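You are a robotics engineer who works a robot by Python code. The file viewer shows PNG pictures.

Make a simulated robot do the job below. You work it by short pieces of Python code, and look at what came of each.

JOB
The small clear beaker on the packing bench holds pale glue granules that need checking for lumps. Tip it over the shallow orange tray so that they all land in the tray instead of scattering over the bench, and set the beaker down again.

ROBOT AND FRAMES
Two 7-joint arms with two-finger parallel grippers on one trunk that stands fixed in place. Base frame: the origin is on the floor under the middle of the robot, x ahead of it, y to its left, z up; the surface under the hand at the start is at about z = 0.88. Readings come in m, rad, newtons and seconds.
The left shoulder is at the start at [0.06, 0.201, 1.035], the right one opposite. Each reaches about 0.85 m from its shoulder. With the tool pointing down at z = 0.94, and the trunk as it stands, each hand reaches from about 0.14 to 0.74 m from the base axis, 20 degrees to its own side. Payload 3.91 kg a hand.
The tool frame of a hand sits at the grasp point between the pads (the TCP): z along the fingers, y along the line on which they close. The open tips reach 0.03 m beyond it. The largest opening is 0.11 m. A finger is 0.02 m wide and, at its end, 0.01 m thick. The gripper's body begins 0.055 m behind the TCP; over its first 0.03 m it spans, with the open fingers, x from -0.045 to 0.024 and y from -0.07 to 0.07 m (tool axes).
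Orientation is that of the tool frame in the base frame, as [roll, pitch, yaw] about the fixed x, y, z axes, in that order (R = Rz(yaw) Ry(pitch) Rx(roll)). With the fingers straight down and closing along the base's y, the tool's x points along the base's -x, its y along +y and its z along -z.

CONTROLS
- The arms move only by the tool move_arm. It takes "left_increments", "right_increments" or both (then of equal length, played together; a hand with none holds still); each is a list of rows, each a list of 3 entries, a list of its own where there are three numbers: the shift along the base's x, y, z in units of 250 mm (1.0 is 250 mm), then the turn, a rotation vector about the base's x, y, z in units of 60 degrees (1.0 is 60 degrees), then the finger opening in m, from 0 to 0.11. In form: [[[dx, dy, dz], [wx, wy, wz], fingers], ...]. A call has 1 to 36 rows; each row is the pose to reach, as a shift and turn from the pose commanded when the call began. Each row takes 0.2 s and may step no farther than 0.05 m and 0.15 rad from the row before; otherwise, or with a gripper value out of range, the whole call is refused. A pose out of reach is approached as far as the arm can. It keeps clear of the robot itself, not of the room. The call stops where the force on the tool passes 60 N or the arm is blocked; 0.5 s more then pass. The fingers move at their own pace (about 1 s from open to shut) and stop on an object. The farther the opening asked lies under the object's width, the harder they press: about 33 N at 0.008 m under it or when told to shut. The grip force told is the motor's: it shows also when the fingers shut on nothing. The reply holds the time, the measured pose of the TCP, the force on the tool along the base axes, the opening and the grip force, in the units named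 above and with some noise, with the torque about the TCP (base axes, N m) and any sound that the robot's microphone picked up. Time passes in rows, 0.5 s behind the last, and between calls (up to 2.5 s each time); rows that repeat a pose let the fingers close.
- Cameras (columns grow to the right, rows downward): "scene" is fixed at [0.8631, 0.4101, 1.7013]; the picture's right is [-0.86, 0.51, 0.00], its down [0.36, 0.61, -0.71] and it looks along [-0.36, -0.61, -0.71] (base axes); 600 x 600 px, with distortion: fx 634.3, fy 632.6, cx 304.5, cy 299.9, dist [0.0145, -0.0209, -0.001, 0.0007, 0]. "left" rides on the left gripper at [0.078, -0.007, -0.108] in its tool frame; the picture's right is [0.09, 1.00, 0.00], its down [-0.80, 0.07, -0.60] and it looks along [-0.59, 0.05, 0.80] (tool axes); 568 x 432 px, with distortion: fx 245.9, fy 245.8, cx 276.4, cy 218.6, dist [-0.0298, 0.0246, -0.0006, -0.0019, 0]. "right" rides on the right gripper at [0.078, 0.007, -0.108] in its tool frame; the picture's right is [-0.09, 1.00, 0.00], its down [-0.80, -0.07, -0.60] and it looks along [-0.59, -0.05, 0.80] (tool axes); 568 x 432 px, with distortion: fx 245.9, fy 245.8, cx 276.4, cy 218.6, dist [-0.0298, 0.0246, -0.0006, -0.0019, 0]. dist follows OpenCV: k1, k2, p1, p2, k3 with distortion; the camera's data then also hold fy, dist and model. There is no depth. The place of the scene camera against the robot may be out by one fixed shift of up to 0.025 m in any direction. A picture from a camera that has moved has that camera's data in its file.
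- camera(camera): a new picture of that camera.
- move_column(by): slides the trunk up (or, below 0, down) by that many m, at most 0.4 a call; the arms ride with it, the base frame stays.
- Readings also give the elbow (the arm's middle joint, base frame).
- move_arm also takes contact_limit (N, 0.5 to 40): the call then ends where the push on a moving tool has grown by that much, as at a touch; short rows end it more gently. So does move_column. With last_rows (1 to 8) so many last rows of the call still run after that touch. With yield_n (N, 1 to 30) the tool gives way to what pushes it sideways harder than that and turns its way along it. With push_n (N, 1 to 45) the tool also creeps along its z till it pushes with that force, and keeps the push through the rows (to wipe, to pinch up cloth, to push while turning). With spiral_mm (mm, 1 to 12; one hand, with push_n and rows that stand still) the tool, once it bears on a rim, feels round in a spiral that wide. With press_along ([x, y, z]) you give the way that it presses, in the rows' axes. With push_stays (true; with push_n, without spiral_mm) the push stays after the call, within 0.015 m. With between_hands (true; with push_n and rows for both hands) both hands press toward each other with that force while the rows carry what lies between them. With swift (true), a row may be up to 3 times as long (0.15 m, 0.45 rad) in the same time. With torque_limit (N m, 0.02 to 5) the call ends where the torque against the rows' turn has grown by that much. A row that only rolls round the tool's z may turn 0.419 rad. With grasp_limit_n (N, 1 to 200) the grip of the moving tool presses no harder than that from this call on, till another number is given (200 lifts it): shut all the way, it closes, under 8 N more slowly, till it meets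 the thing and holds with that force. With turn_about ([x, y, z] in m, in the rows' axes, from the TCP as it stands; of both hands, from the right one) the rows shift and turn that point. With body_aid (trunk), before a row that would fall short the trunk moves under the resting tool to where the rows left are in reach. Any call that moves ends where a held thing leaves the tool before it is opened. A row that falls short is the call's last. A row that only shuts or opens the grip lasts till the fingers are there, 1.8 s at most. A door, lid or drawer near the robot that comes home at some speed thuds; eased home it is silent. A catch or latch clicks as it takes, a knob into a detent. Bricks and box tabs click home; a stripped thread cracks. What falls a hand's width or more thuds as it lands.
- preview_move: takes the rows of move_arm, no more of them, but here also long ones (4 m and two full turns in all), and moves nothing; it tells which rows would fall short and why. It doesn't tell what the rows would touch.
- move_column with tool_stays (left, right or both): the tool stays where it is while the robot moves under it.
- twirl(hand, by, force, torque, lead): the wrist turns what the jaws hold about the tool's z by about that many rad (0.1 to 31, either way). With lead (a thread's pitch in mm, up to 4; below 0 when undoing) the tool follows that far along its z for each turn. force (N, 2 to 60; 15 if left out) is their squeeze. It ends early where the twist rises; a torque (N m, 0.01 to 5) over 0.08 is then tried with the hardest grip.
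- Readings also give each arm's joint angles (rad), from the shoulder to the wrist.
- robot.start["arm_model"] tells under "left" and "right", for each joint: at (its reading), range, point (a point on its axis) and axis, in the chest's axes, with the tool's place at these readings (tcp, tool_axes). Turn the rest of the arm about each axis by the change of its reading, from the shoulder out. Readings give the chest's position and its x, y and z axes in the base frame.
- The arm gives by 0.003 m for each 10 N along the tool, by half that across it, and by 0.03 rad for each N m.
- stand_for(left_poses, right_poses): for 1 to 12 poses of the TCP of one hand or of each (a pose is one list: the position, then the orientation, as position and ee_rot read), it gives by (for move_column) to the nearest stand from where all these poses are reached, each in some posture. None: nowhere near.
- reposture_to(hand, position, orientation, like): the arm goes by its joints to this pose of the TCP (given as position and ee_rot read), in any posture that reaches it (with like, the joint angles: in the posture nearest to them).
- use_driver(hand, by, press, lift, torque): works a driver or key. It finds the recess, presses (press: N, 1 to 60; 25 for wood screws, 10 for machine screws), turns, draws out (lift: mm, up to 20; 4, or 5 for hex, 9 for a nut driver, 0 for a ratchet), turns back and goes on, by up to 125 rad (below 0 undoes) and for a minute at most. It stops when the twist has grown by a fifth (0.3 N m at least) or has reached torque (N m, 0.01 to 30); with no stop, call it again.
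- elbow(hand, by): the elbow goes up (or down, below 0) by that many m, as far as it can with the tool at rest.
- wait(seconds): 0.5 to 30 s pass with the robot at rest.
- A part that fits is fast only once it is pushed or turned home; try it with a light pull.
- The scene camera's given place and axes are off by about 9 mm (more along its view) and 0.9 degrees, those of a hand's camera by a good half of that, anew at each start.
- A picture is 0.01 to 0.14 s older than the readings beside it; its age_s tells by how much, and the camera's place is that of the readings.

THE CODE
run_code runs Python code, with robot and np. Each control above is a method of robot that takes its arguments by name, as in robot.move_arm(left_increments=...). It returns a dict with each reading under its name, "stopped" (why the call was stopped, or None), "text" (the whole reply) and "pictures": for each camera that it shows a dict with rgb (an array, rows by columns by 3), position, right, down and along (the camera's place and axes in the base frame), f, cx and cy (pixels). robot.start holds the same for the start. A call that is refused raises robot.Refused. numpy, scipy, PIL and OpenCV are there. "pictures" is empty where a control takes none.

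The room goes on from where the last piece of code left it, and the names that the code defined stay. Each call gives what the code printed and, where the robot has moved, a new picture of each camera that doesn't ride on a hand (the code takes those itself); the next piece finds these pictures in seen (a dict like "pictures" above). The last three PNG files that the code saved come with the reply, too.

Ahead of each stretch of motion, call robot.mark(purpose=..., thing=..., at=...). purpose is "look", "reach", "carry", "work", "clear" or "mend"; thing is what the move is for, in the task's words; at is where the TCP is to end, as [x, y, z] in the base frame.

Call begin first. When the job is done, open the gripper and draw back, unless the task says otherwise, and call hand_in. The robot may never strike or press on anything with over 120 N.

Request:
begin()

```text
The code runs in /workdir/runs/start0.
time: 0.0
left_position: [0.3669, 0.0918, 1.2816]
left_ee_rot: [3.142, -0.004, -3.141]
left_ft_force: [0.5, 0.2, 0.0]
left_wrist_torque: [0.0, 0.05, 0.02]
left_width: 0.1103
left_gripper_force: 0.1
left_joint angles: [-0.766, 0.279, -0.091, 1.089, -0.269, 1.983, 0.593]
left_elbow: [0.1299, 0.2495, 1.3589]
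right_position: [0.3945, -0.3557, 1.2369]
right_ee_rot: [3.139, -0.003, 3.141]
right_ft_force: [0.9, -0.8, -0.1]
right_wrist_torque: [-0.01, 0.01, -0.01]
right_width: 0.11
right_gripper_force: 0.1
right_joint angles: [0.216, 0.113, 0.237, 1.131, -0.396, 1.881, -0.106]
right_elbow: [0.0977, -0.3222, 1.3477]
trunk travel left (down, up): [-0.478, 0.112]
chest position: [0.0011, -0.0006, 1.0346]
chest axes: [[1.0, 0.0, -0.0013], [0.0, 1.0, 0.0006], [0.0013, -0.0006, 1.0]]
at 0 s; pictures: scene
```

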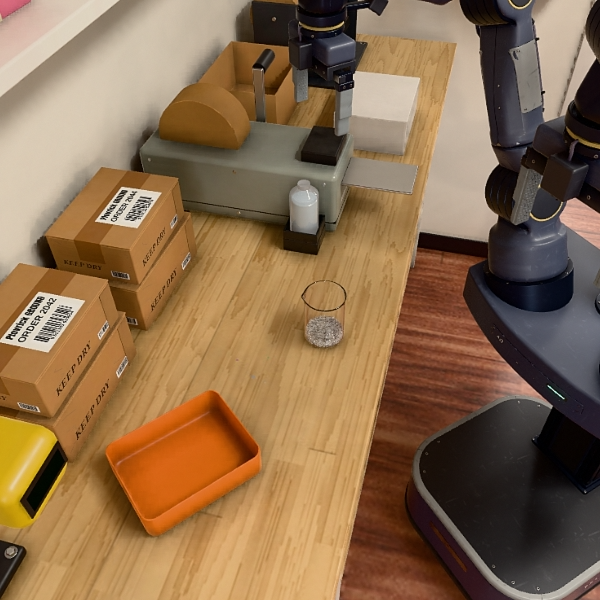

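```python
from PIL import Image
import cv2, json
print(robot.start.keys())
print(robot.start['arm_model'])
P={}
for c in ['scene','left','right']:
    r=robot.camera(camera=c)
    p=r['pictures'][c]; P[c]=p
    print(c,{k:v for k,v in p.items() if k!='rgb'})
    im=Image.fromarray(p['rgb']); im.resize((im.width*2,im.height*2),Image.LANCZOS).save(f'{c}0.png')
```

```text
dict_keys(['stopped', 'text', 'time', 'left_position', 'left_ee_rot', 'left_ft_force', 'left_wrist_torque', 'left_width', 'left_gripper_force', 'left_joint angles', 'left_elbow', 'right_position', 'right_ee_rot', 'right_ft_force', 'right_wrist_torque', 'right_width', 'right_gripper_force', 'right_joint angles', 'right_elbow', 'trunk travel left (down, up)', 'chest position', 'chest axes', 'pictures', 'arm_model'])
{'left': {'at': [-0.76568, 0.27943, -0.09093, 1.08978, -0.26913, 1.98322, 0.59289], 'range': [[-2.25147, 2.25147], [-1.46608, 2.05949], [-2.56563, 2.56563], [0.03491, 2.6529], [-2.86234, 2.86234], [-2.00713, 2.00713], [-3.00197, 3.00197]], 'point': [[0.0588, 0.1467, -0.151], [0.0586, 0.202, 0.0002], [0.0787, 0.2173, 0.0984], [0.1254, 0.2529, 0.3276], [0.2012, 0.2018, 0.3678], [0.3622, 0.0932, 0.4532], [0.3624, 0.0932, 0.3832]], 'axis': [[-0.0012, 0.3434, 0.9392], [0.6934, 0.6771, -0.2467], [-0.1976, -0.1506, -0.9687], [0.6276, 0.7397, -0.243], [-0.759, 0.5118, -0.4025], [0.5589, 0.8293, 0.0005], [-0.0017, 0.0006, 1.0]], 'slides': [False, False, False, False, False, False, False], 'tcp': [0.3626, 0.0931, 0.2482], 'tool_axes': [[-1.0, 0.0001, -0.0017], [0.0001, 1.0, -0.0006], [0.0017, -0.0006, -1.0]]}, 'right': {'at': [0.2159, 0.11362, 0.23649, 1.13185, -0.39584, 1.88164, -0.10647], 'range': [[-2.25147, 2.25147], [-1.46608, 2.05949], [-2.56563, 2.56563], [0.03491, 2.6529], [-2.86234, 2.86234], [-2.00713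, 2.00713], [-3.00197, 3.00197]], 'point': [[0.0588, -0.1457, -0.1508], [0.0586, -0.2008, 0.0004], [0.0698, -0.2376, 0.0942], [0.0957, -0.3235, 0.3132], [0.1902, -0.3336, 0.3439], [0.3909, -0.3552, 0.4091], [0.391, -0.3552, 0.3391]], 'axis': [[0.0012, 0.3424, -0.9396], [0.2138, 0.9178, 0.3347], [0.1096, -0.363, 0.9253], [-0.0196, 0.93, 0.3671], [0.9462, -0.1014, 0.3075], [0.1065, 0.9943, 0.0002], [0.0017, 0.0, -1.0]], 'slides': [False, False, False, False, False, False, False], 'tcp': [0.3912, -0.3552, 0.2041], 'tool_axes': [[-1.0, 0.0002, -0.0017], [0.0002, 1.0, 0.0], [0.0017, 0.0, -1.0]]}}
scene {'position': array([0.8631, 0.4101, 1.7013]), 'right': array([-0.8583,  0.5132,  0.    ]), 'down': array([ 0.3638,  0.6085, -0.7053]), 'along': array([-0.362 , -0.6053, -0.7089]), 'f': 634.3, 'cx': 304.5, 'cy': 299.9, 'fy': 632.6, 'dist': array([ 0.0145, -0.0209, -0.001 ,  0.0007,  0.    ]), 'model': 'radial', 'age_s': 0.084}
left {'position': array([0.2886, 0.0856, 1.3883]), 'right': array([-8.840e-02,  9.961e-01,  6.000e-04]), 'down': array([0.8015, 0.0708, 0.5937]), 'along': array([ 0.5914,  0.053 , -0.8047]), 'f': 245.9, 'cx': 276.4, 'cy': 218.6, 'fy': 245.8, 'dist': array([-0.0298,  0.0246, -0.0006, -0.0019,  0.    ]), 'model': 'radial', 'age_s': 0.094}
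right {'position': array([ 0.3161, -0.3505,  1.3448]), 'right': array([0.0877, 0.9961, 0.0015]), 'down': array([ 0.8004, -0.0713,  0.5952]), 'along': array([ 0.5931, -0.051 , -0.8036]), 'f': 245.9, 'cx': 276.4, 'cy': 218.6, 'fy': 245.8, 'dist': array([-0.0298,  0.0246, -0.0006, -0.0019,  0.    ]), 'model': 'radial', 'age_s': 0.106}
at 0 s; pictures: scene0.png, left0.png, right0.png
```

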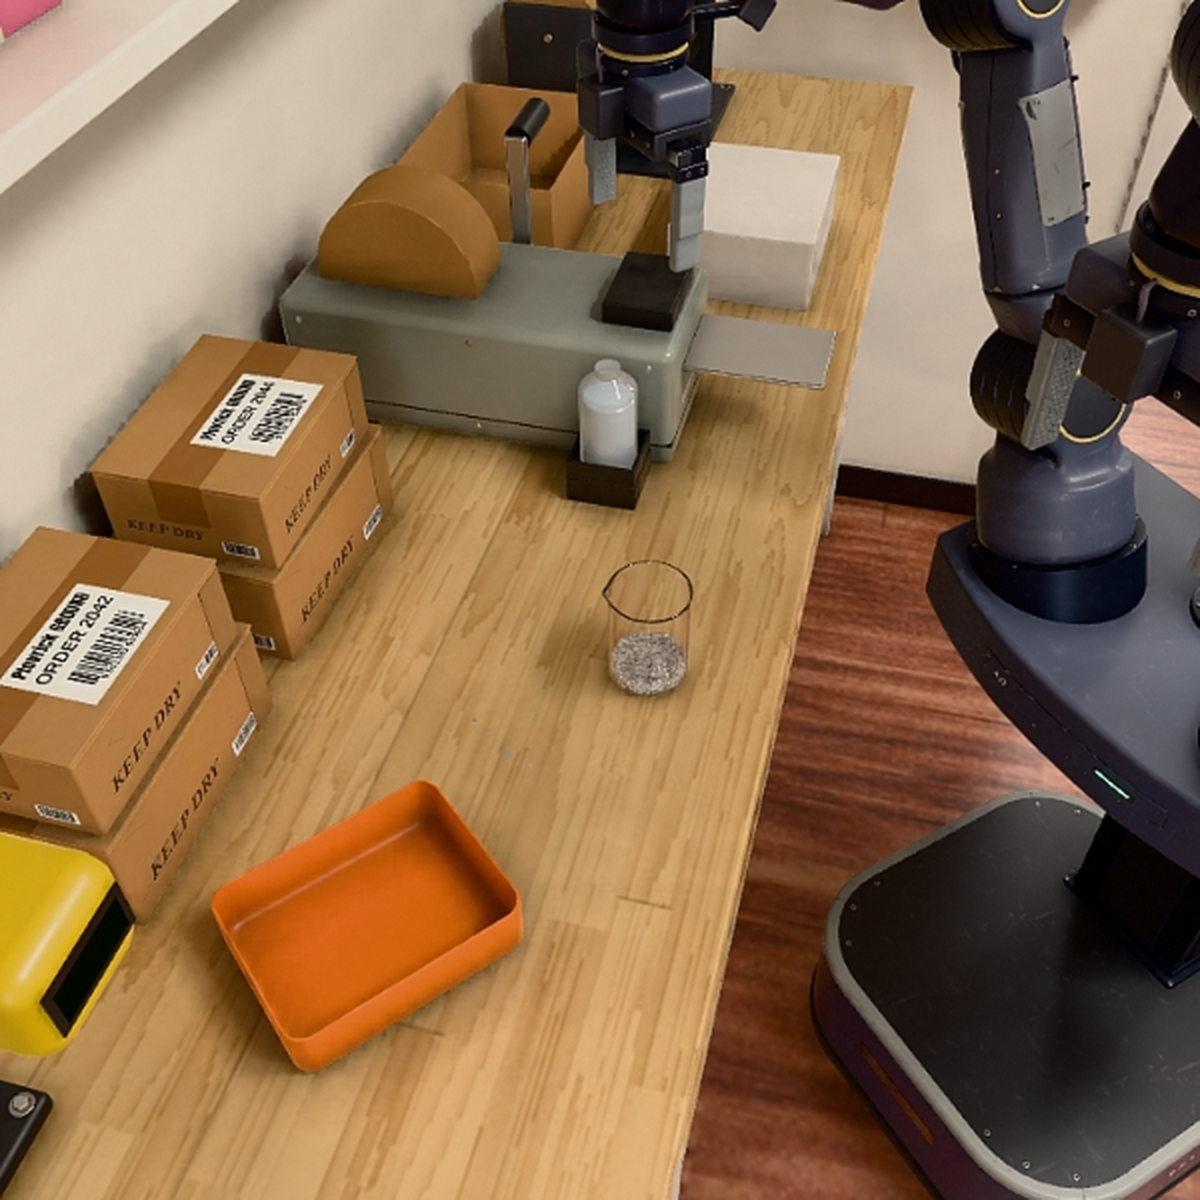

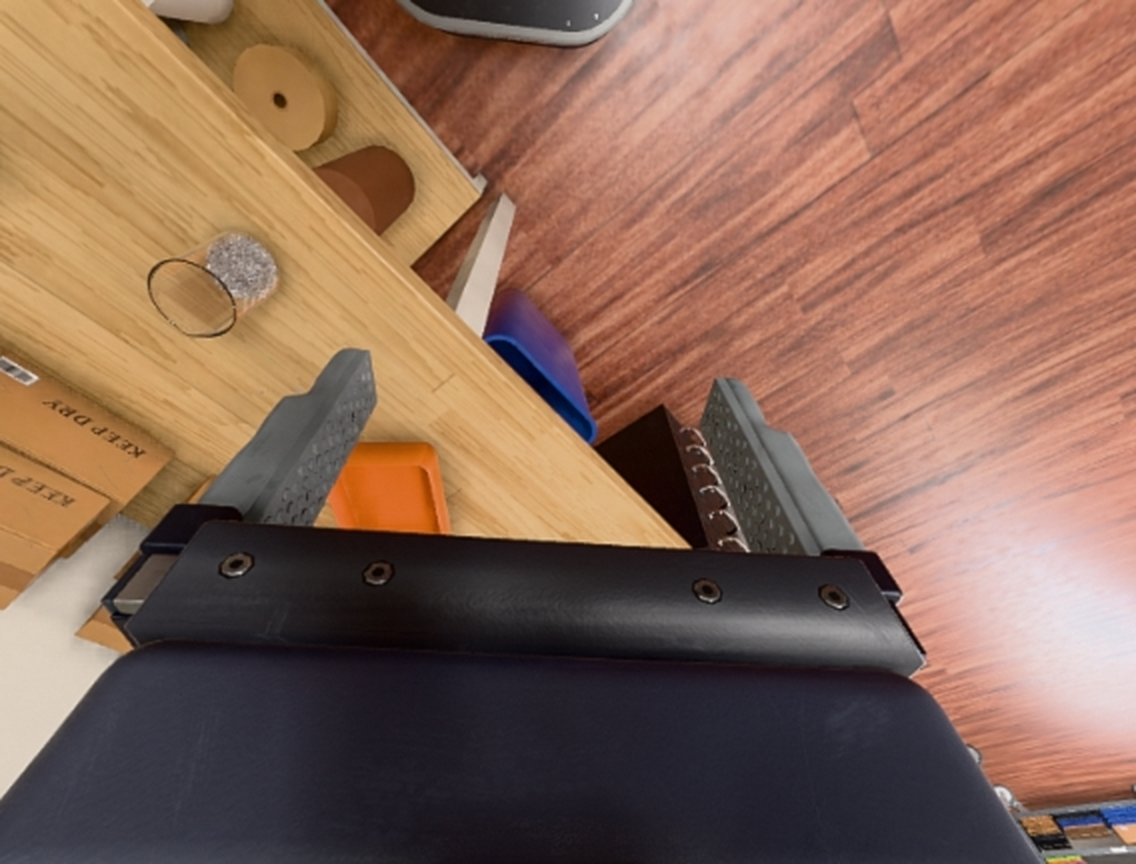

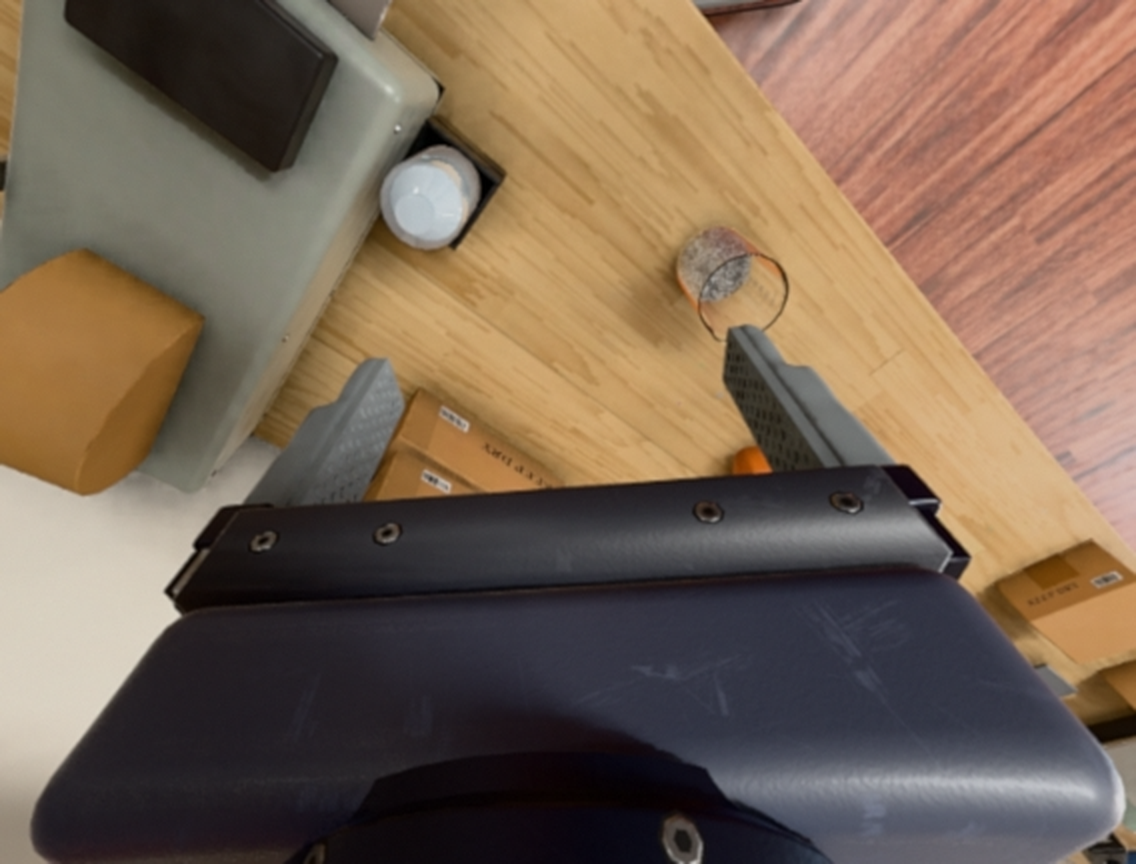

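```python
from scipy.spatial.transform import Rotation as Rot
from PIL import ImageDraw
def K(p): return np.array([[p['f'],0,p['cx']],[0,p.get('fy',p['f']),p['cy']],[0,0,1.]])
def ray(p,u,v):
    n=cv2.undistortPoints(np.array([[[u,v]]],float),K(p),np.array(p['dist'],float))[0,0]
    d=np.array(p['right'])*n[0]+np.array(p['down'])*n[1]+np.array(p['along'])
    return np.array(p['position'],float),d/np.linalg.norm(d)
def onz(p,u,v,z):
    o,d=ray(p,u,v); return o+d*(z-o[2])/d[2]
def proj(p,X):
    X=np.atleast_2d(X)-np.array(p['position'])
    c=np.stack([X@np.array(p['right']),X@np.array(p['down']),X@np.array(p['along'])],1)
    return cv2.projectPoints(c.reshape(-1,1,3),np.zeros(3),np.zeros(3),K(p),np.array(p['dist'],float))[0].reshape(-1,2)
def tri(rs):
    A=np.zeros((3,3));b=np.zeros(3)
    for o,d in rs:
        M=np.eye(3)-np.outer(d,d);A+=M;b+=M@o
    X=np.linalg.solve(A,b)
    return X,[float(np.linalg.norm(np.cross(X-o,d))) for o,d in rs]
def crop(p,x0,y0,x1,y1,s,name,pts=None,step=10):
    im=Image.fromarray(p['rgb']).crop((x0,y0,x1,y1)).resize(((x1-x0)*s,(y1-y0)*s),Image.BICUBIC)
    d=ImageDraw.Draw(im)
    for x in range(-(-x0//step)*step,x1,step):
        d.line([((x-x0+.5)*s,0),((x-x0+.5)*s,8)],fill=(0,0,255));d.text(((x-x0+.5)*s+2,8),str(x),fill=(0,0,255))
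    for y in range(-(-y0//step)*step,y1,step):
        d.line([(0,(y-y0+.5)*s),(8,(y-y0+.5)*s)],fill=(0,0,255));d.text((10,(y-y0+.5)*s-4),str(y),fill=(0,0,255))
    if pts is not None:
        for u,v in pts:
            a,b=(u-x0+.5)*s,(v-y0+.5)*s
            d.ellipse([a-1.5,b-1.5,a+1.5,b+1.5],fill=(0,255,0))
    im.save(name)
crop(P['scene'],285,268,365,358,11,'a.png')
crop(P['left'],60,105,150,180,11,'b.png')
crop(P['right'],325,100,410,180,11,'c.png')
```

```text
at 0 s; pictures: a.png, b.png, c.png
```

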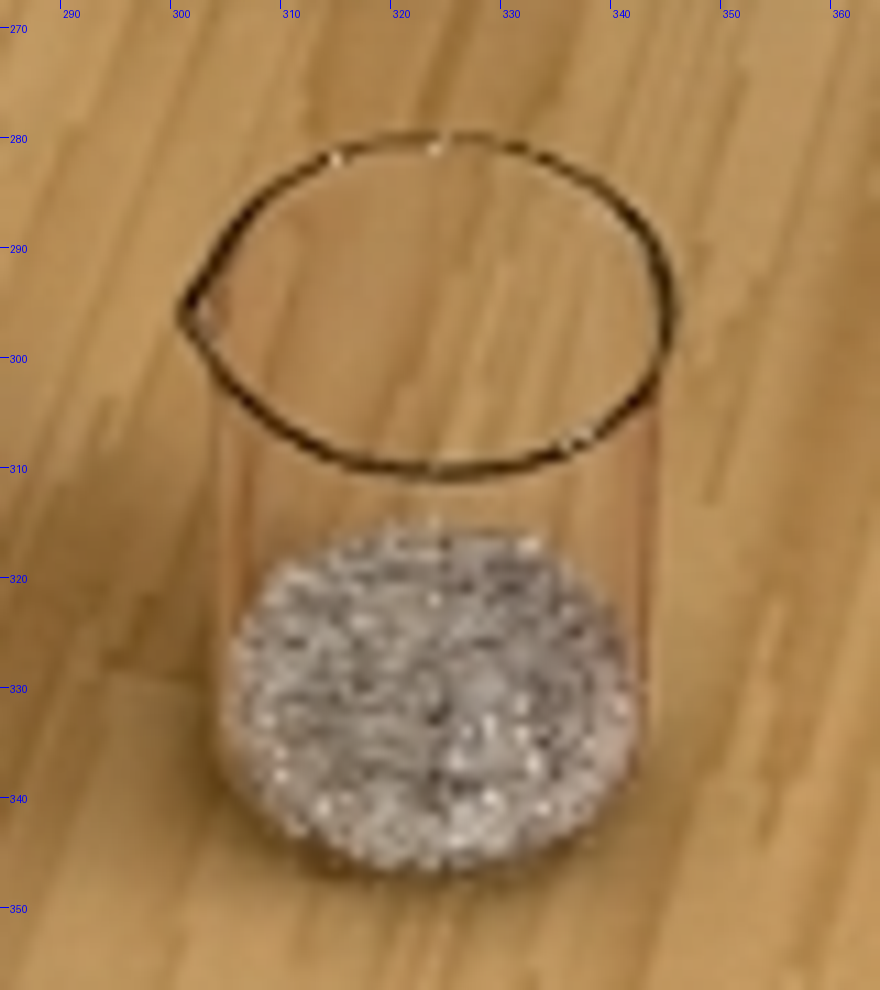

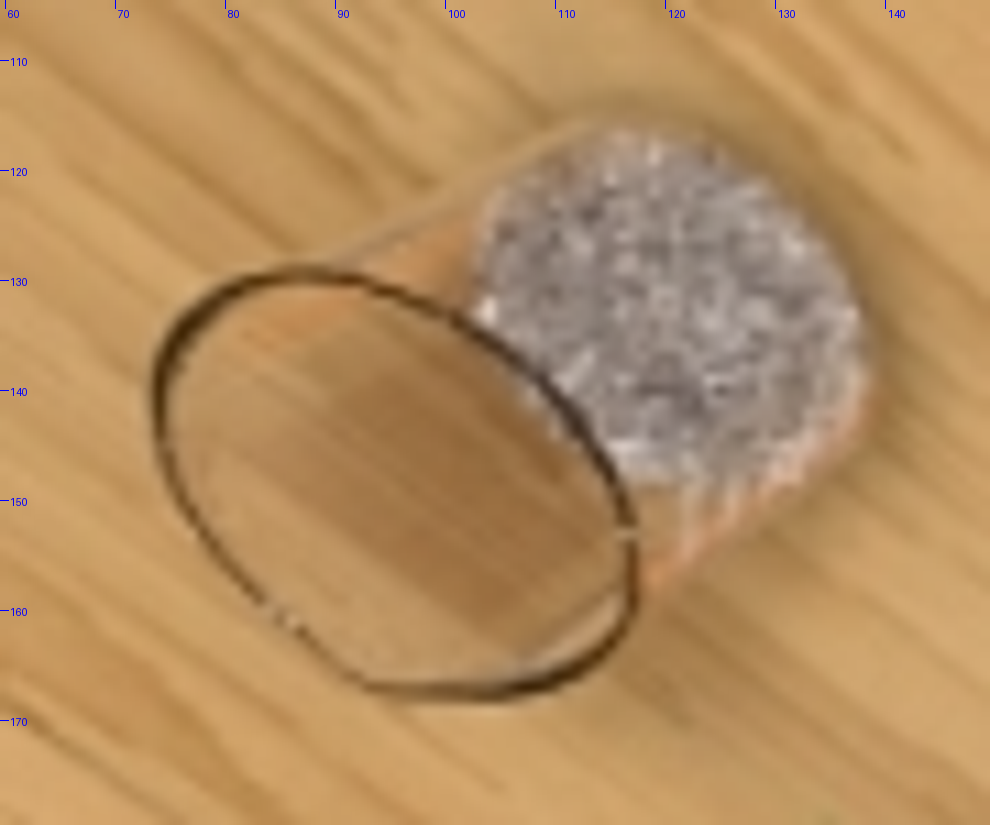

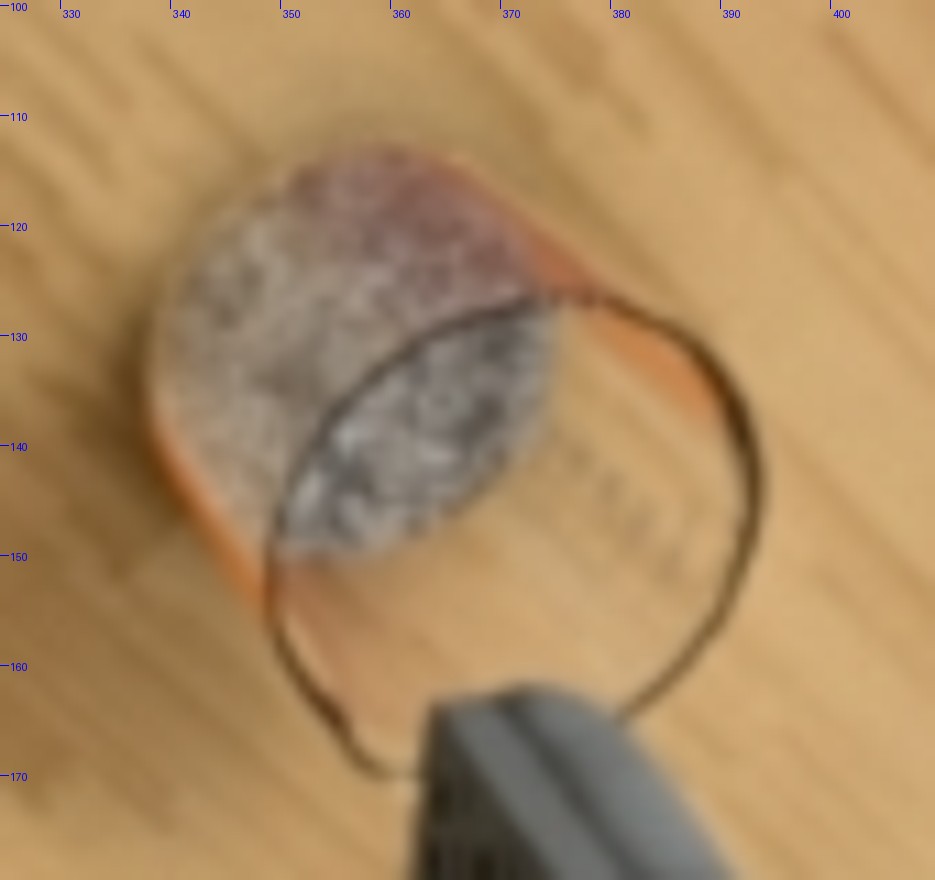

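```python
from scipy.optimize import least_squares
def cv(pts,x0,y0,s=11): return [(x/s+x0-.5,y/s+y0-.5) for x,y in pts]
rim={'scene':cv([(430,137),(520,148),(600,188),(655,250),(668,310),(645,390),(590,434),(520,463),(440,472),(350,462),(280,428),(340,156),(275,190)],285,268),
'left':cv([(300,272),(220,298),(172,350),(158,410),(185,505),(240,580),(400,292),(480,332),(560,402),(615,480),(633,570),(610,645),(550,684)],60,105),
'right':cv([(560,298),(640,315),(710,370),(750,450),(750,540),(715,625),(660,688),(480,315),(400,360),(330,425),(285,510),(270,590)],325,100)}
for c in rim:
  for z in [0.94,0.96,0.97,0.98]:
    X=np.array([onz(P[c],u,v,z) for u,v in rim[c]])
    r=least_squares(lambda q:np.hypot(X[:,0]-q[0],X[:,1]-q[1])-q[2],[*X[:,:2].mean(0),.03])
    print(c,z,r.x.round(4),np.abs(r.fun).max().round(4))
cs={'scene':(324.5,295.2),'left':(95.5,148),'right':(371,148)}
print(tri([ray(P[c],*cs[c]) for c in cs]), tri([ray(P[c],*cs[c]) for c in ['left','right']]))
cb={'scene':(323.7,332.5),'left':(121.5,131),'right':(355.5,130)}
print(tri([ray(P[c],*cb[c]) for c in cs]), tri([ray(P[c],*cb[c]) for c in ['left','right']]))
for c in cb: print(c,onz(P[c],*cb[c],.88))
print('spout',onz(P['scene'],301,296,.965),onz(P['left'],93,167,.965),onz(P['right'],359,170,.965))
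crop(P['scene'],95,378,275,548,6,'a.png')
crop(P['left'],150,205,240,280,11,'b.png')
```

```text
scene 0.94 [ 0.4394 -0.2328  0.0366] 0.0011
scene 0.96 [ 0.4505 -0.2159  0.0356] 0.001
scene 0.97 [ 0.4561 -0.2075  0.0352] 0.001
scene 0.98 [ 0.4616 -0.199   0.0347] 0.001
left 0.94 [ 0.4869 -0.2374  0.0371] 0.0008
left 0.96 [ 0.4781 -0.223   0.0355] 0.0008
left 0.97 [ 0.4737 -0.2158  0.0346] 0.0008
left 0.98 [ 0.4692 -0.2086  0.0338] 0.0007
right 0.94 [ 0.4827 -0.2025  0.0371] 0.0008
right 0.96 [ 0.4745 -0.2098  0.0353] 0.0008
right 0.97 [ 0.4704 -0.2135  0.0343] 0.0007
right 0.98 [ 0.4663 -0.2172  0.0334] 0.0007
(array([ 0.4641013 , -0.21001292,  0.97461126]), [0.008766685325791385, 0.0044501777437393605, 0.0057585718203605005]) (array([ 0.46880025, -0.21414896,  0.97174622]), [0.0011882778891424814, 0.0011882778891426377])
(array([ 0.46328513, -0.21061326,  0.88320422]), [0.009208203580965213, 0.004263673595055411, 0.005727330581574589]) (array([ 0.4675772 , -0.21481091,  0.88079903]), [0.0006025078903818447, 0.0006025078903818751])
scene [ 0.45619199 -0.20529013  0.88      ]
left [ 0.46849873 -0.21537858  0.88      ]
right [ 0.46720374 -0.21465185  0.88      ]
spout [ 0.48739333 -0.22935549  0.965     ] [ 0.51094344 -0.23660344  0.965     ] [ 0.50727402 -0.22693265  0.965     ]
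at 0 s; pictures: a.png, b.png
```

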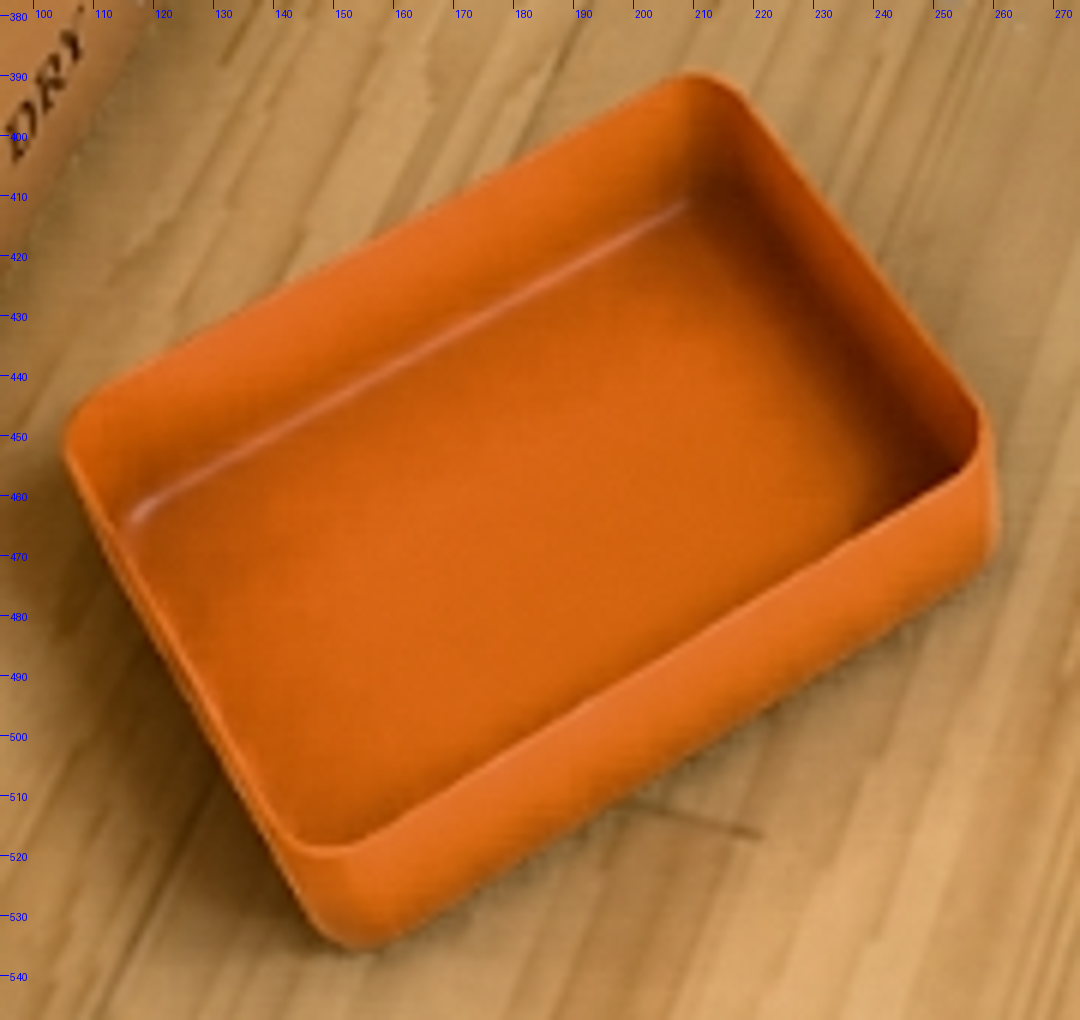

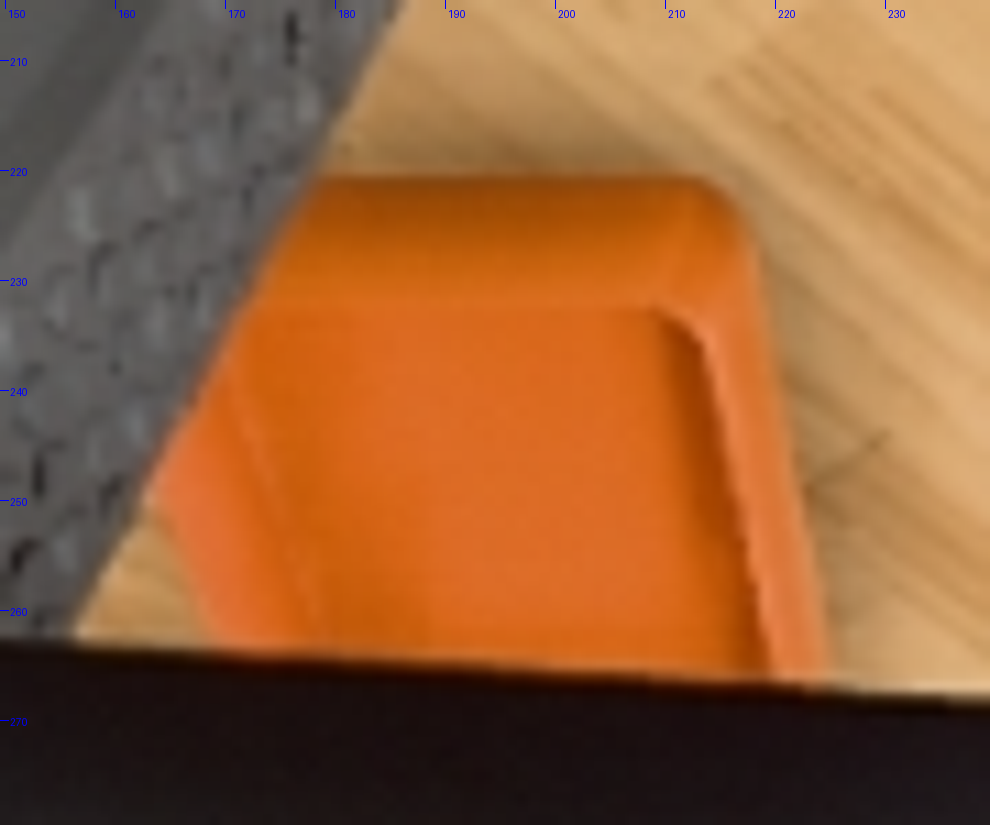

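```python
S=dict(P['scene']); S['position']=P['scene']['position']+np.array([0.012,-0.0095,0])
def s6(x,y): return (x/6+95-.5,y/6+378-.5)
for z in [.91,.92,.93]:
    print(z,[onz(S,*s6(*q),z)[:2].round(3) for q in [(100,390),(660,80),(745,90),(980,400),(960,480),(380,840),(285,840),(68,465)]])
print('bottom',[onz(S,*s6(*q),.882)[:2].round(3) for q in [(975,575),(400,935),(315,920)]])
def l11(x,y): return (x/11+150-.5,y/11+205-.5)
for z in [.91,.92,.93]:
    print('L',z,[onz(P['left'],*l11(*q),z)[:2].round(3) for q in [(270,305),(640,305),(715,360),(780,660),(160,505),(215,640)]])
print('L bottom',[onz(P['left'],*l11(*q),.882)[:2].round(3) for q in [(330,178),(690,178),(755,250),(832,665)]])
print('edge',[onz(S,*q,.88)[:2].round(3) for q in [(456,43),(412,250),(380,400),(340,595)]])
print('boxes',[onz(S,*q,.88)[:2].round(3) for q in [(197,259),(146,330),(135,358),(70,461)]])
print('bottle holder',[onz(S,*q,.88)[:2].round(3) for q in [(284,249),(317,254),(325,235)]])
print('dispenser',[onz(S,*q,.88)[:2].round(3) for q in [(334,231),(184,211),(348,195)]])
print('bottle top',tri([ray(S,303.5,183),ray(P['right'],207,103)]))
print('yellow',[onz(S,*q,z)[:2].round(3) for q in [(68,461),(30,527)] for z in (.88,.92)])
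# top-down map
xs=np.arange(1.1,-0.1,-.00125); ys=np.arange(.5,-.8,-.00125)
XX,YY=np.meshgrid(xs,ys,indexing='ij')
uv=proj(S,np.stack([XX.ravel(),YY.ravel(),np.full(XX.size,.88)],1)).reshape(*XX.shape,2).astype(np.float32)
m=cv2.remap(S['rgb'],uv[...,0],uv[...,1],cv2.INTER_LINEAR)
im=Image.fromarray(m);d=ImageDraw.Draw(im)
for x in np.arange(0,1.1,.1):
    r=(1.1-x)/.00125;d.line([(0,r),(im.width,r)],fill=(0,0,255));d.text((2,r),f'{x:.1f}',fill=(255,255,255))
for y in np.arange(-.7,.5,.1):
    c=(.5-y)/.00125;d.line([(c,0),(c,im.height)],fill=(0,0,255));d.text((c,2),f'{y:.1f}',fill=(255,255,255))
im.save('a.png')
```

```text
0.91 [array([ 0.858, -0.169]), array([ 0.705, -0.184]), array([ 0.687, -0.17 ]), array([ 0.679, -0.058]), array([ 0.693, -0.041]), array([ 0.843, -0.027]), array([ 0.861, -0.038]), array([ 0.871, -0.153])]
0.92 [array([ 0.858, -0.162]), array([ 0.707, -0.177]), array([ 0.69 , -0.163]), array([ 0.681, -0.052]), array([ 0.695, -0.036]), array([ 0.843, -0.022]), array([ 0.861, -0.033]), array([ 0.871, -0.146])]
0.93 [array([ 0.859, -0.154]), array([ 0.709, -0.169]), array([ 0.692, -0.156]), array([ 0.684, -0.047]), array([ 0.698, -0.03 ]), array([ 0.844, -0.017]), array([ 0.861, -0.027]), array([ 0.871, -0.139])]
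bottom [array([ 0.695, -0.032]), array([ 0.846, -0.019]), array([ 0.861, -0.032])]
L 0.91 [array([ 0.706, -0.137]), array([ 0.698, -0.052]), array([ 0.713, -0.036]), array([ 0.814, -0.025]), array([ 0.772, -0.174]), array([ 0.819, -0.168])]
L 0.92 [array([ 0.697, -0.132]), array([ 0.689, -0.049]), array([ 0.704, -0.033]), array([ 0.803, -0.023]), array([ 0.762, -0.168]), array([ 0.808, -0.163])]
L 0.93 [array([ 0.688, -0.127]), array([ 0.681, -0.046]), array([ 0.695, -0.031]), array([ 0.792, -0.021]), array([ 0.752, -0.163]), array([ 0.797, -0.158])]
L bottom [array([ 0.689, -0.129]), array([ 0.682, -0.045]), array([ 0.702, -0.031]), array([ 0.845, -0.018])]
edge [array([-0.508, -1.014]), array([ 0.201, -0.311]), array([ 0.468, -0.048]), array([0.685, 0.169])]
boxes [array([ 0.578, -0.505]), array([ 0.731, -0.379]), array([ 0.77 , -0.328]), array([ 0.919, -0.191])]
bottle holder [array([ 0.417, -0.444]), array([ 0.369, -0.398]), array([ 0.324, -0.439])]
dispenser [array([ 0.301, -0.441]), array([ 0.538, -0.661]), array([ 0.208, -0.53 ])]
bottle top (array([ 0.37328603, -0.44005616,  1.02319989]), [0.0011675081461750205, 0.0011675081461751456])
yellow [array([ 0.922, -0.192]), array([ 0.919, -0.164]), array([ 0.994, -0.119]), array([ 0.989, -0.094])]
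at 0 s; pictures: a.png
```

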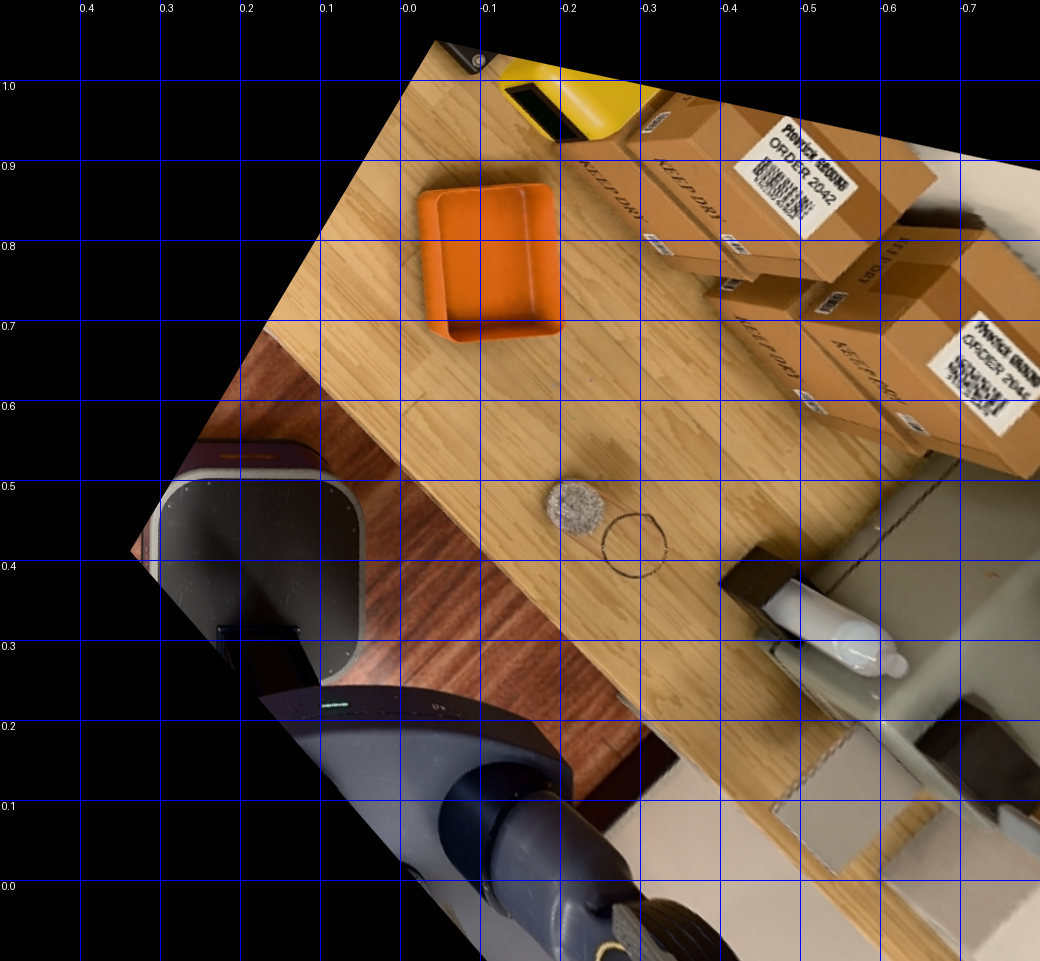

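```python
D=np.deg2rad
B=np.array([0.469,-0.2145,0.88]); SP=D(-27)
def Rtool(yaw,a):
    z=np.array([np.cos(yaw)*np.cos(a),np.sin(yaw)*np.cos(a),-np.sin(a)])
    y=np.array([-np.sin(yaw),np.cos(yaw),0]); return np.stack([np.cross(y,z),y,z],1)
def Rz(a): return Rot.from_rotvec([0,0,a]).as_matrix()
def rows_from(p0,R0,poses):
    return [[list(map(float,(p-p0)/.25)),list(map(float,Rot.from_matrix(R@R0.T).as_rotvec()/D(60))),float(w)] for p,R,w in poses]
def cur(r,h): return np.array(r[h+'_position']),Rot.from_euler('xyz',r[h+'_ee_rot']).as_matrix()
def plan(yaw,a,pyaw,hz=0.055):
    Rg=Rtool(yaw,a); pg=B+[0,0,hz]-0.008*Rg[:,2]
    sd=np.array([np.cos(SP),np.sin(SP),0]); lip=B+[0,0,.092]+.038*sd
    lt=Rg.T@(lip-pg); ax=np.cross([0,0,1],sd)
    out=[(pg-0.085*Rg[:,2],Rg,.11),(pg,Rg,.11),(pg+[0.03,0.01,.07],Rg,.11)]
    for th in [30,60,75,90,105,120,135]:
        R=Rot.from_rotvec(ax*D(th)).as_matrix()@Rg
        R=Rz(pyaw-np.arctan2(R[1,2],R[0,2]))@R
        L=np.array([.778,-.098,np.interp(th,[30,60,90,135],[1.03,.98,.935,.925])])
        out.append((L-R@lt,R,.11))
    return out
st=robot.start
for h,yaw,pyaw in [('right',23,23),('right',23,40),('right',23,0),('left',-77,-45),('left',-77,-60)]:
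    p0,R0=cur(st,h)
    r=robot.preview_move(**{h+'_increments':rows_from(p0,R0,plan(D(yaw),D(30),D(pyaw)))})
    print(h,yaw,pyaw,r['text'])
print(r.keys())
crop(P['scene'],270,0,410,145,7,'a.png')
crop(P['scene'],480,90,600,240,7,'b.png')
```

```text
right 23 23 every row is in reach
right 23 40 every row is in reach
right 23 0 right hand would fall short: row 10 (row 10: joint 2, 5 at its end (1 is at the shoulder); short by 0.006 m and 0.105 rad; another posture of the arm reaches the last pose; with body_aid the robot looks for a place from which the rows are in reach)
left -77 -45 every row is in reach
left -77 -60 every row is in reach
dict_keys(['stopped', 'text', 'every row is in reach', 'pictures'])
at 0 s; pictures: scene, a.png, b.png
```

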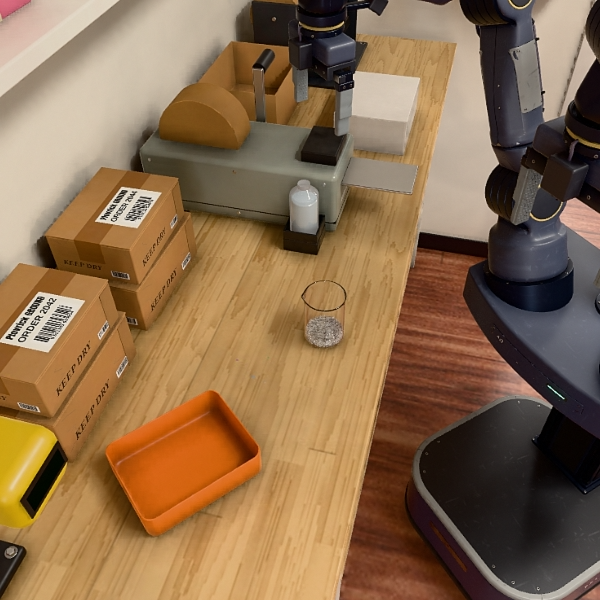

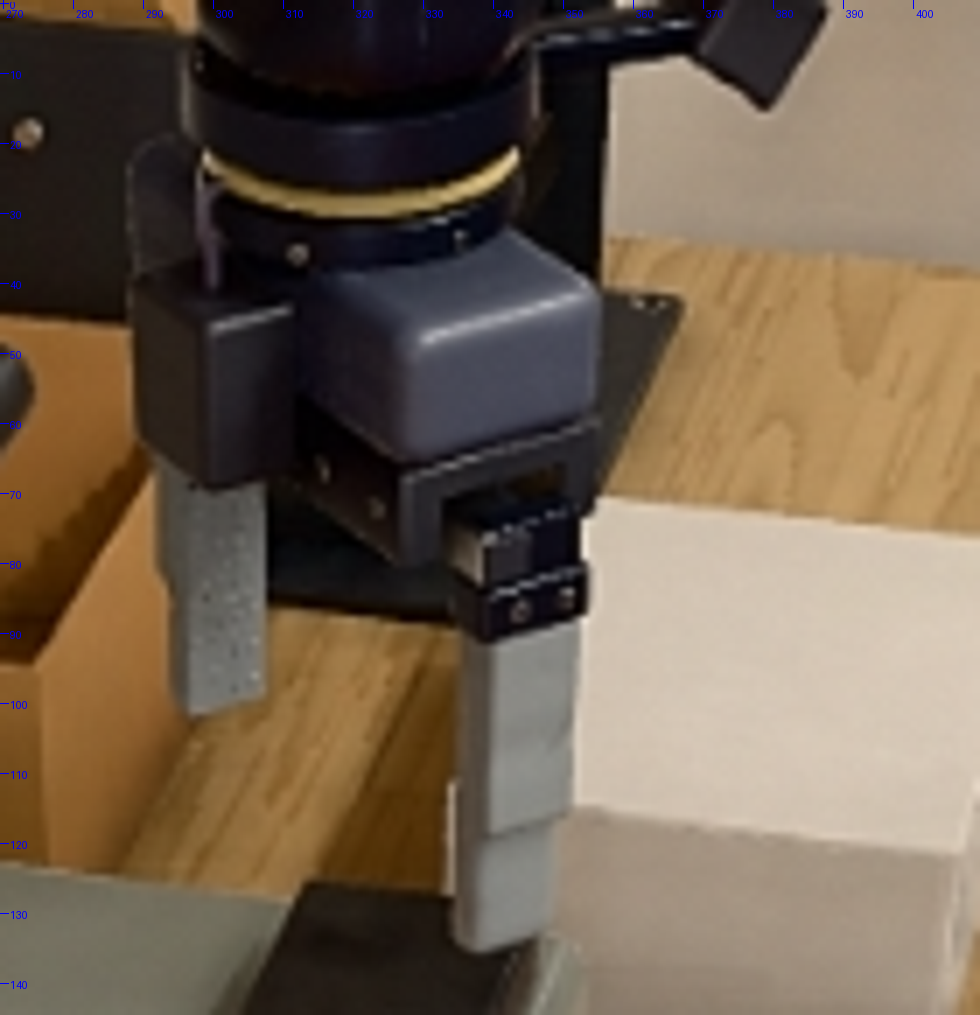

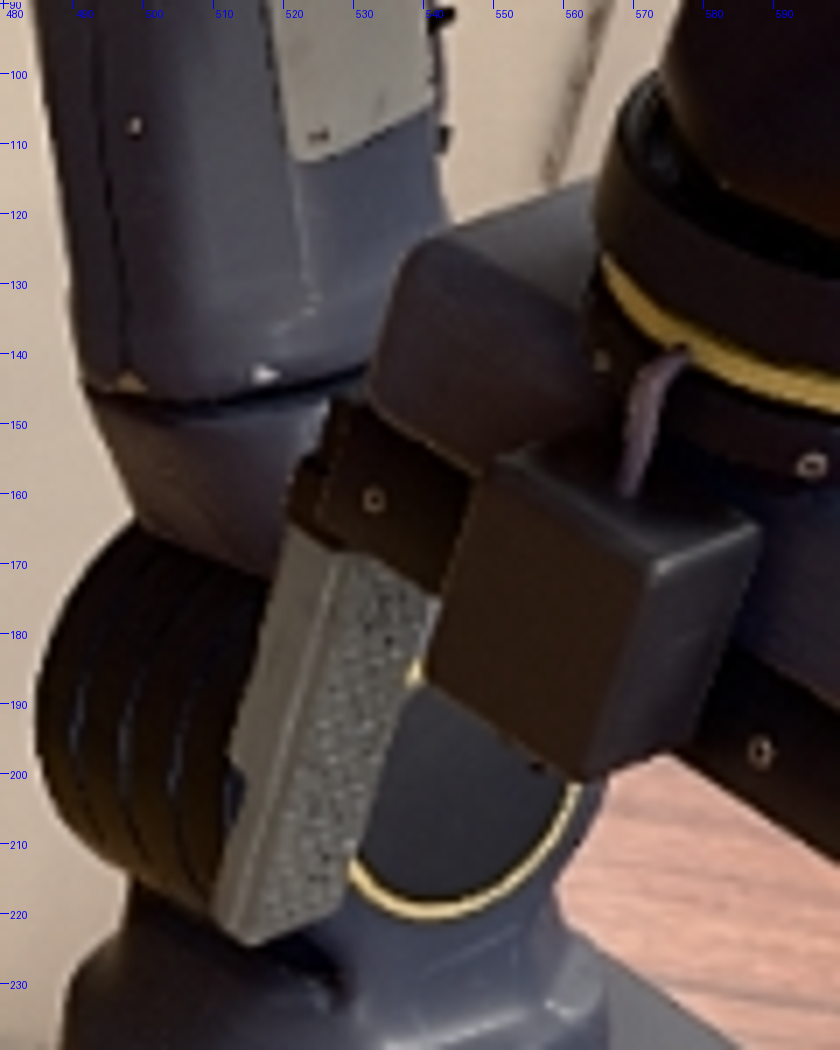

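```python
AM=st['arm_model']; CH=np.array(st['chest position'])
def fk(h,q):
    m=AM[h]; R=np.eye(3); t=np.zeros(3); pts=[];axs=[]
    for i in range(7):
        a=np.array(m['axis'][i]);a/=np.linalg.norm(a);p=np.array(m['point'][i])
        pts.append(R@p+t+CH);axs.append(R@a)
        Ri=Rot.from_rotvec(a*(q[i]-m['at'][i])).as_matrix()
        t=R@(p-Ri@p)+t;R=R@Ri
    tcp=R@np.array(m['tcp'])+t+CH
    J=np.array([np.r_[np.cross(a,tcp-p),a] for a,p in zip(axs,pts)]).T
    return tcp,R@np.array(m['tool_axes']).T,J,np.array(pts)
def ik(h,q,p,R):
    q=np.array(q,float);rg=np.array(AM[h]['range'])
    for _ in range(12):
        t,Rt,J,_p=fk(h,q)
        e=np.r_[p-t,.3*Rot.from_matrix(R@Rt.T).as_rotvec()];J=J.copy();J[3:]*=.3
        if np.linalg.norm(e)<1e-4:break
        q=np.clip(q+J.T@np.linalg.solve(J@J.T+1e-4*np.eye(6),e),rg[:,0],rg[:,1])
    return q,np.linalg.norm(e)
def slerp(R0,R1,s): return Rot.from_rotvec(s*Rot.from_matrix(R1@R0.T).as_rotvec()).as_matrix()@R0
np.set_printoptions(suppress=True,precision=3,linewidth=170)
for h,yaw,pyaw in [('right',23,25),('right',23,40),('left',-77,-45),('left',-77,-60)]:
    p0,R0=cur(st,h);q=AM[h]['at'];print(h,yaw,pyaw)
    for p,R,w in plan(D(yaw),D(30),D(pyaw)):
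        for s in np.linspace(0,1,21)[1:]:
            q,e=ik(h,q,p0+(p-p0)*s,slerp(R0,R,s))
        p0,R0=p,R; f=fk(h,q)
        print(q.round(2),round(e,4),'tcp',p,'elbow',f[3][3],'wrist',f[3][5])
```

```text
right 23 25
[-0.69  0.09 -1.22  2.48  1.88  0.65 -2.74] 0.0 tcp [ 0.395 -0.246  0.982] elbow [ 0.084 -0.298  1.358] wrist [ 0.231 -0.315  1.084]
[-0.53  0.58 -1.    2.34  2.19  0.94 -2.73] 0.0001 tcp [ 0.463 -0.217  0.939] elbow [ 0.219 -0.211  1.333] wrist [ 0.299 -0.287  1.041]
[-0.73  0.34 -1.03  2.22  1.99  0.59 -2.48] 0.0 tcp [ 0.493 -0.207  1.009] elbow [ 0.145 -0.239  1.36 ] wrist [ 0.329 -0.277  1.112]
[-0.63  1.11 -1.03  1.02  1.13  0.75 -0.31] 0.0 tcp [ 0.737 -0.064  1.023] elbow [ 0.305 -0.084  1.236] wrist [ 0.606 -0.124  1.168]
[-0.57  1.25 -1.12  0.83  1.19  0.83  0.56] 0.0001 tcp [ 0.763 -0.05   1.   ] elbow [ 0.329 -0.074  1.194] wrist [ 0.636 -0.109  1.15 ]
[-0.55  1.26 -1.07  0.87  1.31  0.72  0.76] 0.0 tcp [ 0.774 -0.055  0.99 ] elbow [ 0.333 -0.078  1.191] wrist [ 0.636 -0.12   1.127]
[-0.52  1.22 -0.93  0.99  1.55  0.57  0.68] 0.0001 tcp [ 0.78  -0.065  0.977] elbow [ 0.335 -0.095  1.199] wrist [ 0.625 -0.137  1.092]
[-0.46  1.15 -0.78  1.11  1.96  0.51  0.37] 0.0001 tcp [ 0.78  -0.077  0.981] elbow [ 0.337 -0.12   1.211] wrist [ 0.61  -0.156  1.065]
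[-0.42  1.15 -0.73  1.2   2.4   0.66  0.12] 0.0001 tcp [ 0.776 -0.089  0.982] elbow [ 0.342 -0.131  1.207] wrist [ 0.595 -0.174  1.029]
[-0.35  1.18 -0.67  1.25  2.63  0.88  0.03] 0.0 tcp [ 0.77  -0.102  0.978] elbow [ 0.354 -0.145  1.192] wrist [ 0.585 -0.189  0.987]
right 23 40
[-0.69  0.09 -1.22  2.48  1.88  0.65 -2.74] 0.0 tcp [ 0.395 -0.246  0.982] elbow [ 0.084 -0.298  1.358] wrist [ 0.231 -0.315  1.084]
[-0.53  0.58 -1.    2.34  2.19  0.94 -2.73] 0.0001 tcp [ 0.463 -0.217  0.939] elbow [ 0.219 -0.211  1.333] wrist [ 0.299 -0.287  1.041]
[-0.73  0.34 -1.03  2.22  1.99  0.59 -2.48] 0.0 tcp [ 0.493 -0.207  1.009] elbow [ 0.145 -0.239  1.36 ] wrist [ 0.329 -0.277  1.112]
[-0.51  1.07 -0.94  0.96  1.18  0.92 -0.61] 0.0 tcp [ 0.729 -0.075  1.023] elbow [ 0.319 -0.12   1.237] wrist [ 0.619 -0.168  1.168]
[-0.48  1.2  -1.01  0.81  1.23  0.96  0.25] 0.0001 tcp [ 0.751 -0.056  1.   ] elbow [ 0.338 -0.105  1.2  ] wrist [ 0.644 -0.146  1.15 ]
[-0.45  1.21 -0.97  0.83  1.34  0.89  0.48] 0.0 tcp [ 0.763 -0.057  0.99 ] elbow [ 0.345 -0.112  1.194] wrist [ 0.646 -0.156  1.127]
[-0.4   1.2  -0.86  0.91  1.52  0.8   0.5 ] 0.0 tcp [ 0.771 -0.065  0.977] elbow [ 0.349 -0.129  1.193] wrist [ 0.641 -0.175  1.092]
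[-0.33  1.15 -0.72  0.99  1.74  0.77  0.41] 0.0 tcp [ 0.774 -0.077  0.981] elbow [ 0.352 -0.153  1.198] wrist [ 0.631 -0.197  1.065]
[-0.24  1.14 -0.59  1.06  1.98  0.83  0.28] 0.0 tcp [ 0.774 -0.09   0.982] elbow [ 0.358 -0.18   1.193] wrist [ 0.621 -0.218  1.029]
[-0.14  1.17 -0.48  1.08  2.16  0.97  0.22] 0.0 tcp [ 0.772 -0.104  0.978] elbow [ 0.368 -0.205  1.174] wrist [ 0.615 -0.236  0.987]
left -77 -45
[ 0.09  0.88  0.74  1.85  0.16  0.11 -1.23] 0.0 tcp [ 0.451 -0.136  0.982] elbow [0.319 0.297 1.23 ] wrist [0.411 0.037 1.084]
[-0.1   1.08  0.64  1.67  0.15  0.03 -1.23] 0.0 tcp [ 0.467 -0.208  0.939] elbow [0.356 0.228 1.194] wrist [ 0.427 -0.035  1.042]
[-0.16  0.94  0.59  1.55  0.2   0.24 -1.15] 0.0 tcp [ 0.497 -0.198  1.009] elbow [0.329 0.23  1.237] wrist [ 0.457 -0.025  1.112]
[-0.49  1.21 -0.27  0.61  0.33  0.78 -0.01] 0.0 tcp [ 0.728 -0.116  1.023] elbow [0.338 0.103 1.199] wrist [ 0.626 -0.014  1.168]
[-0.46  1.44 -0.4   0.22  0.4   0.96  0.84] 0.0 tcp [ 0.747 -0.137  1.   ] elbow [0.359 0.077 1.129] wrist [ 0.648 -0.039  1.15 ]
[-0.45  1.42 -0.37  0.32  0.48  0.8   1.08] 0.0 tcp [ 0.76  -0.137  0.99 ] elbow [0.36  0.082 1.133] wrist [ 0.652 -0.029  1.127]
[-0.42  1.36 -0.25  0.53  0.61  0.56  1.11] 0.0 tcp [ 0.768 -0.13   0.977] elbow [0.361 0.1   1.149] wrist [ 0.648 -0.01   1.092]
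[-0.31  1.3   0.01  0.7   0.78  0.35  0.93] 0.0001 tcp [ 0.772 -0.119  0.981] elbow [0.37  0.141 1.155] wrist [0.64  0.014 1.065]
[-0.06  1.34  0.54  0.82  0.92  0.17  0.51] 0.0 tcp [ 0.773 -0.106  0.982] elbow [0.388 0.209 1.116] wrist [0.632 0.035 1.029]
[0.16 1.55 1.09 0.88 0.9  0.11 0.15] 0.0 tcp [ 0.772 -0.092  0.978] elbow [0.393 0.256 1.024] wrist [0.627 0.053 0.987]
left -77 -60
[ 0.09  0.88  0.74  1.85  0.16  0.11 -1.23] 0.0 tcp [ 0.451 -0.136  0.982] elbow [0.319 0.297 1.23 ] wrist [0.411 0.037 1.084]
[-0.1   1.08  0.64  1.67  0.15  0.03 -1.23] 0.0 tcp [ 0.467 -0.208  0.939] elbow [0.356 0.228 1.194] wrist [ 0.427 -0.035  1.042]
[-0.16  0.94  0.59  1.55  0.2   0.24 -1.15] 0.0 tcp [ 0.497 -0.198  1.009] elbow [0.329 0.23  1.237] wrist [ 0.457 -0.025  1.112]
[-0.35  1.25 -0.01  0.45  0.24  0.98 -0.28] 0.0001 tcp [ 0.725 -0.103  1.023] elbow [0.361 0.134 1.172] wrist [0.653 0.022 1.168]
[-0.37  1.54 -0.1   0.03  0.27  1.21  0.58] 0.0469 tcp [ 0.738 -0.128  1.   ] elbow [0.375 0.091 1.086] wrist [ 0.667 -0.013  1.123]
[-0.34  1.56 -0.06  0.03  0.32  1.11  0.86] 0.0358 tcp [ 0.75  -0.131  0.99 ] elbow [0.378 0.096 1.077] wrist [ 0.672 -0.004  1.107]
[-0.29  1.45  0.04  0.28  0.43  0.86  0.93] 0.0 tcp [ 0.76  -0.126  0.977] elbow [0.381 0.124 1.106] wrist [0.675 0.021 1.092]
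[-0.21  1.4   0.18  0.45  0.57  0.7   0.9 ] 0.0 tcp [ 0.767 -0.116  0.981] elbow [0.385 0.156 1.113] wrist [0.673 0.046 1.065]
[-0.1   1.41  0.38  0.55  0.73  0.63  0.77] 0.0 tcp [ 0.771 -0.104  0.982] elbow [0.392 0.188 1.098] wrist [0.671 0.069 1.029]
[-0.    1.48  0.58  0.56  0.88  0.65  0.63] 0.0 tcp [ 0.774 -0.09   0.978] elbow [0.396 0.212 1.064] wrist [0.672 0.087 0.987]
at 0 s; pictures: none, as the robot has not moved
```

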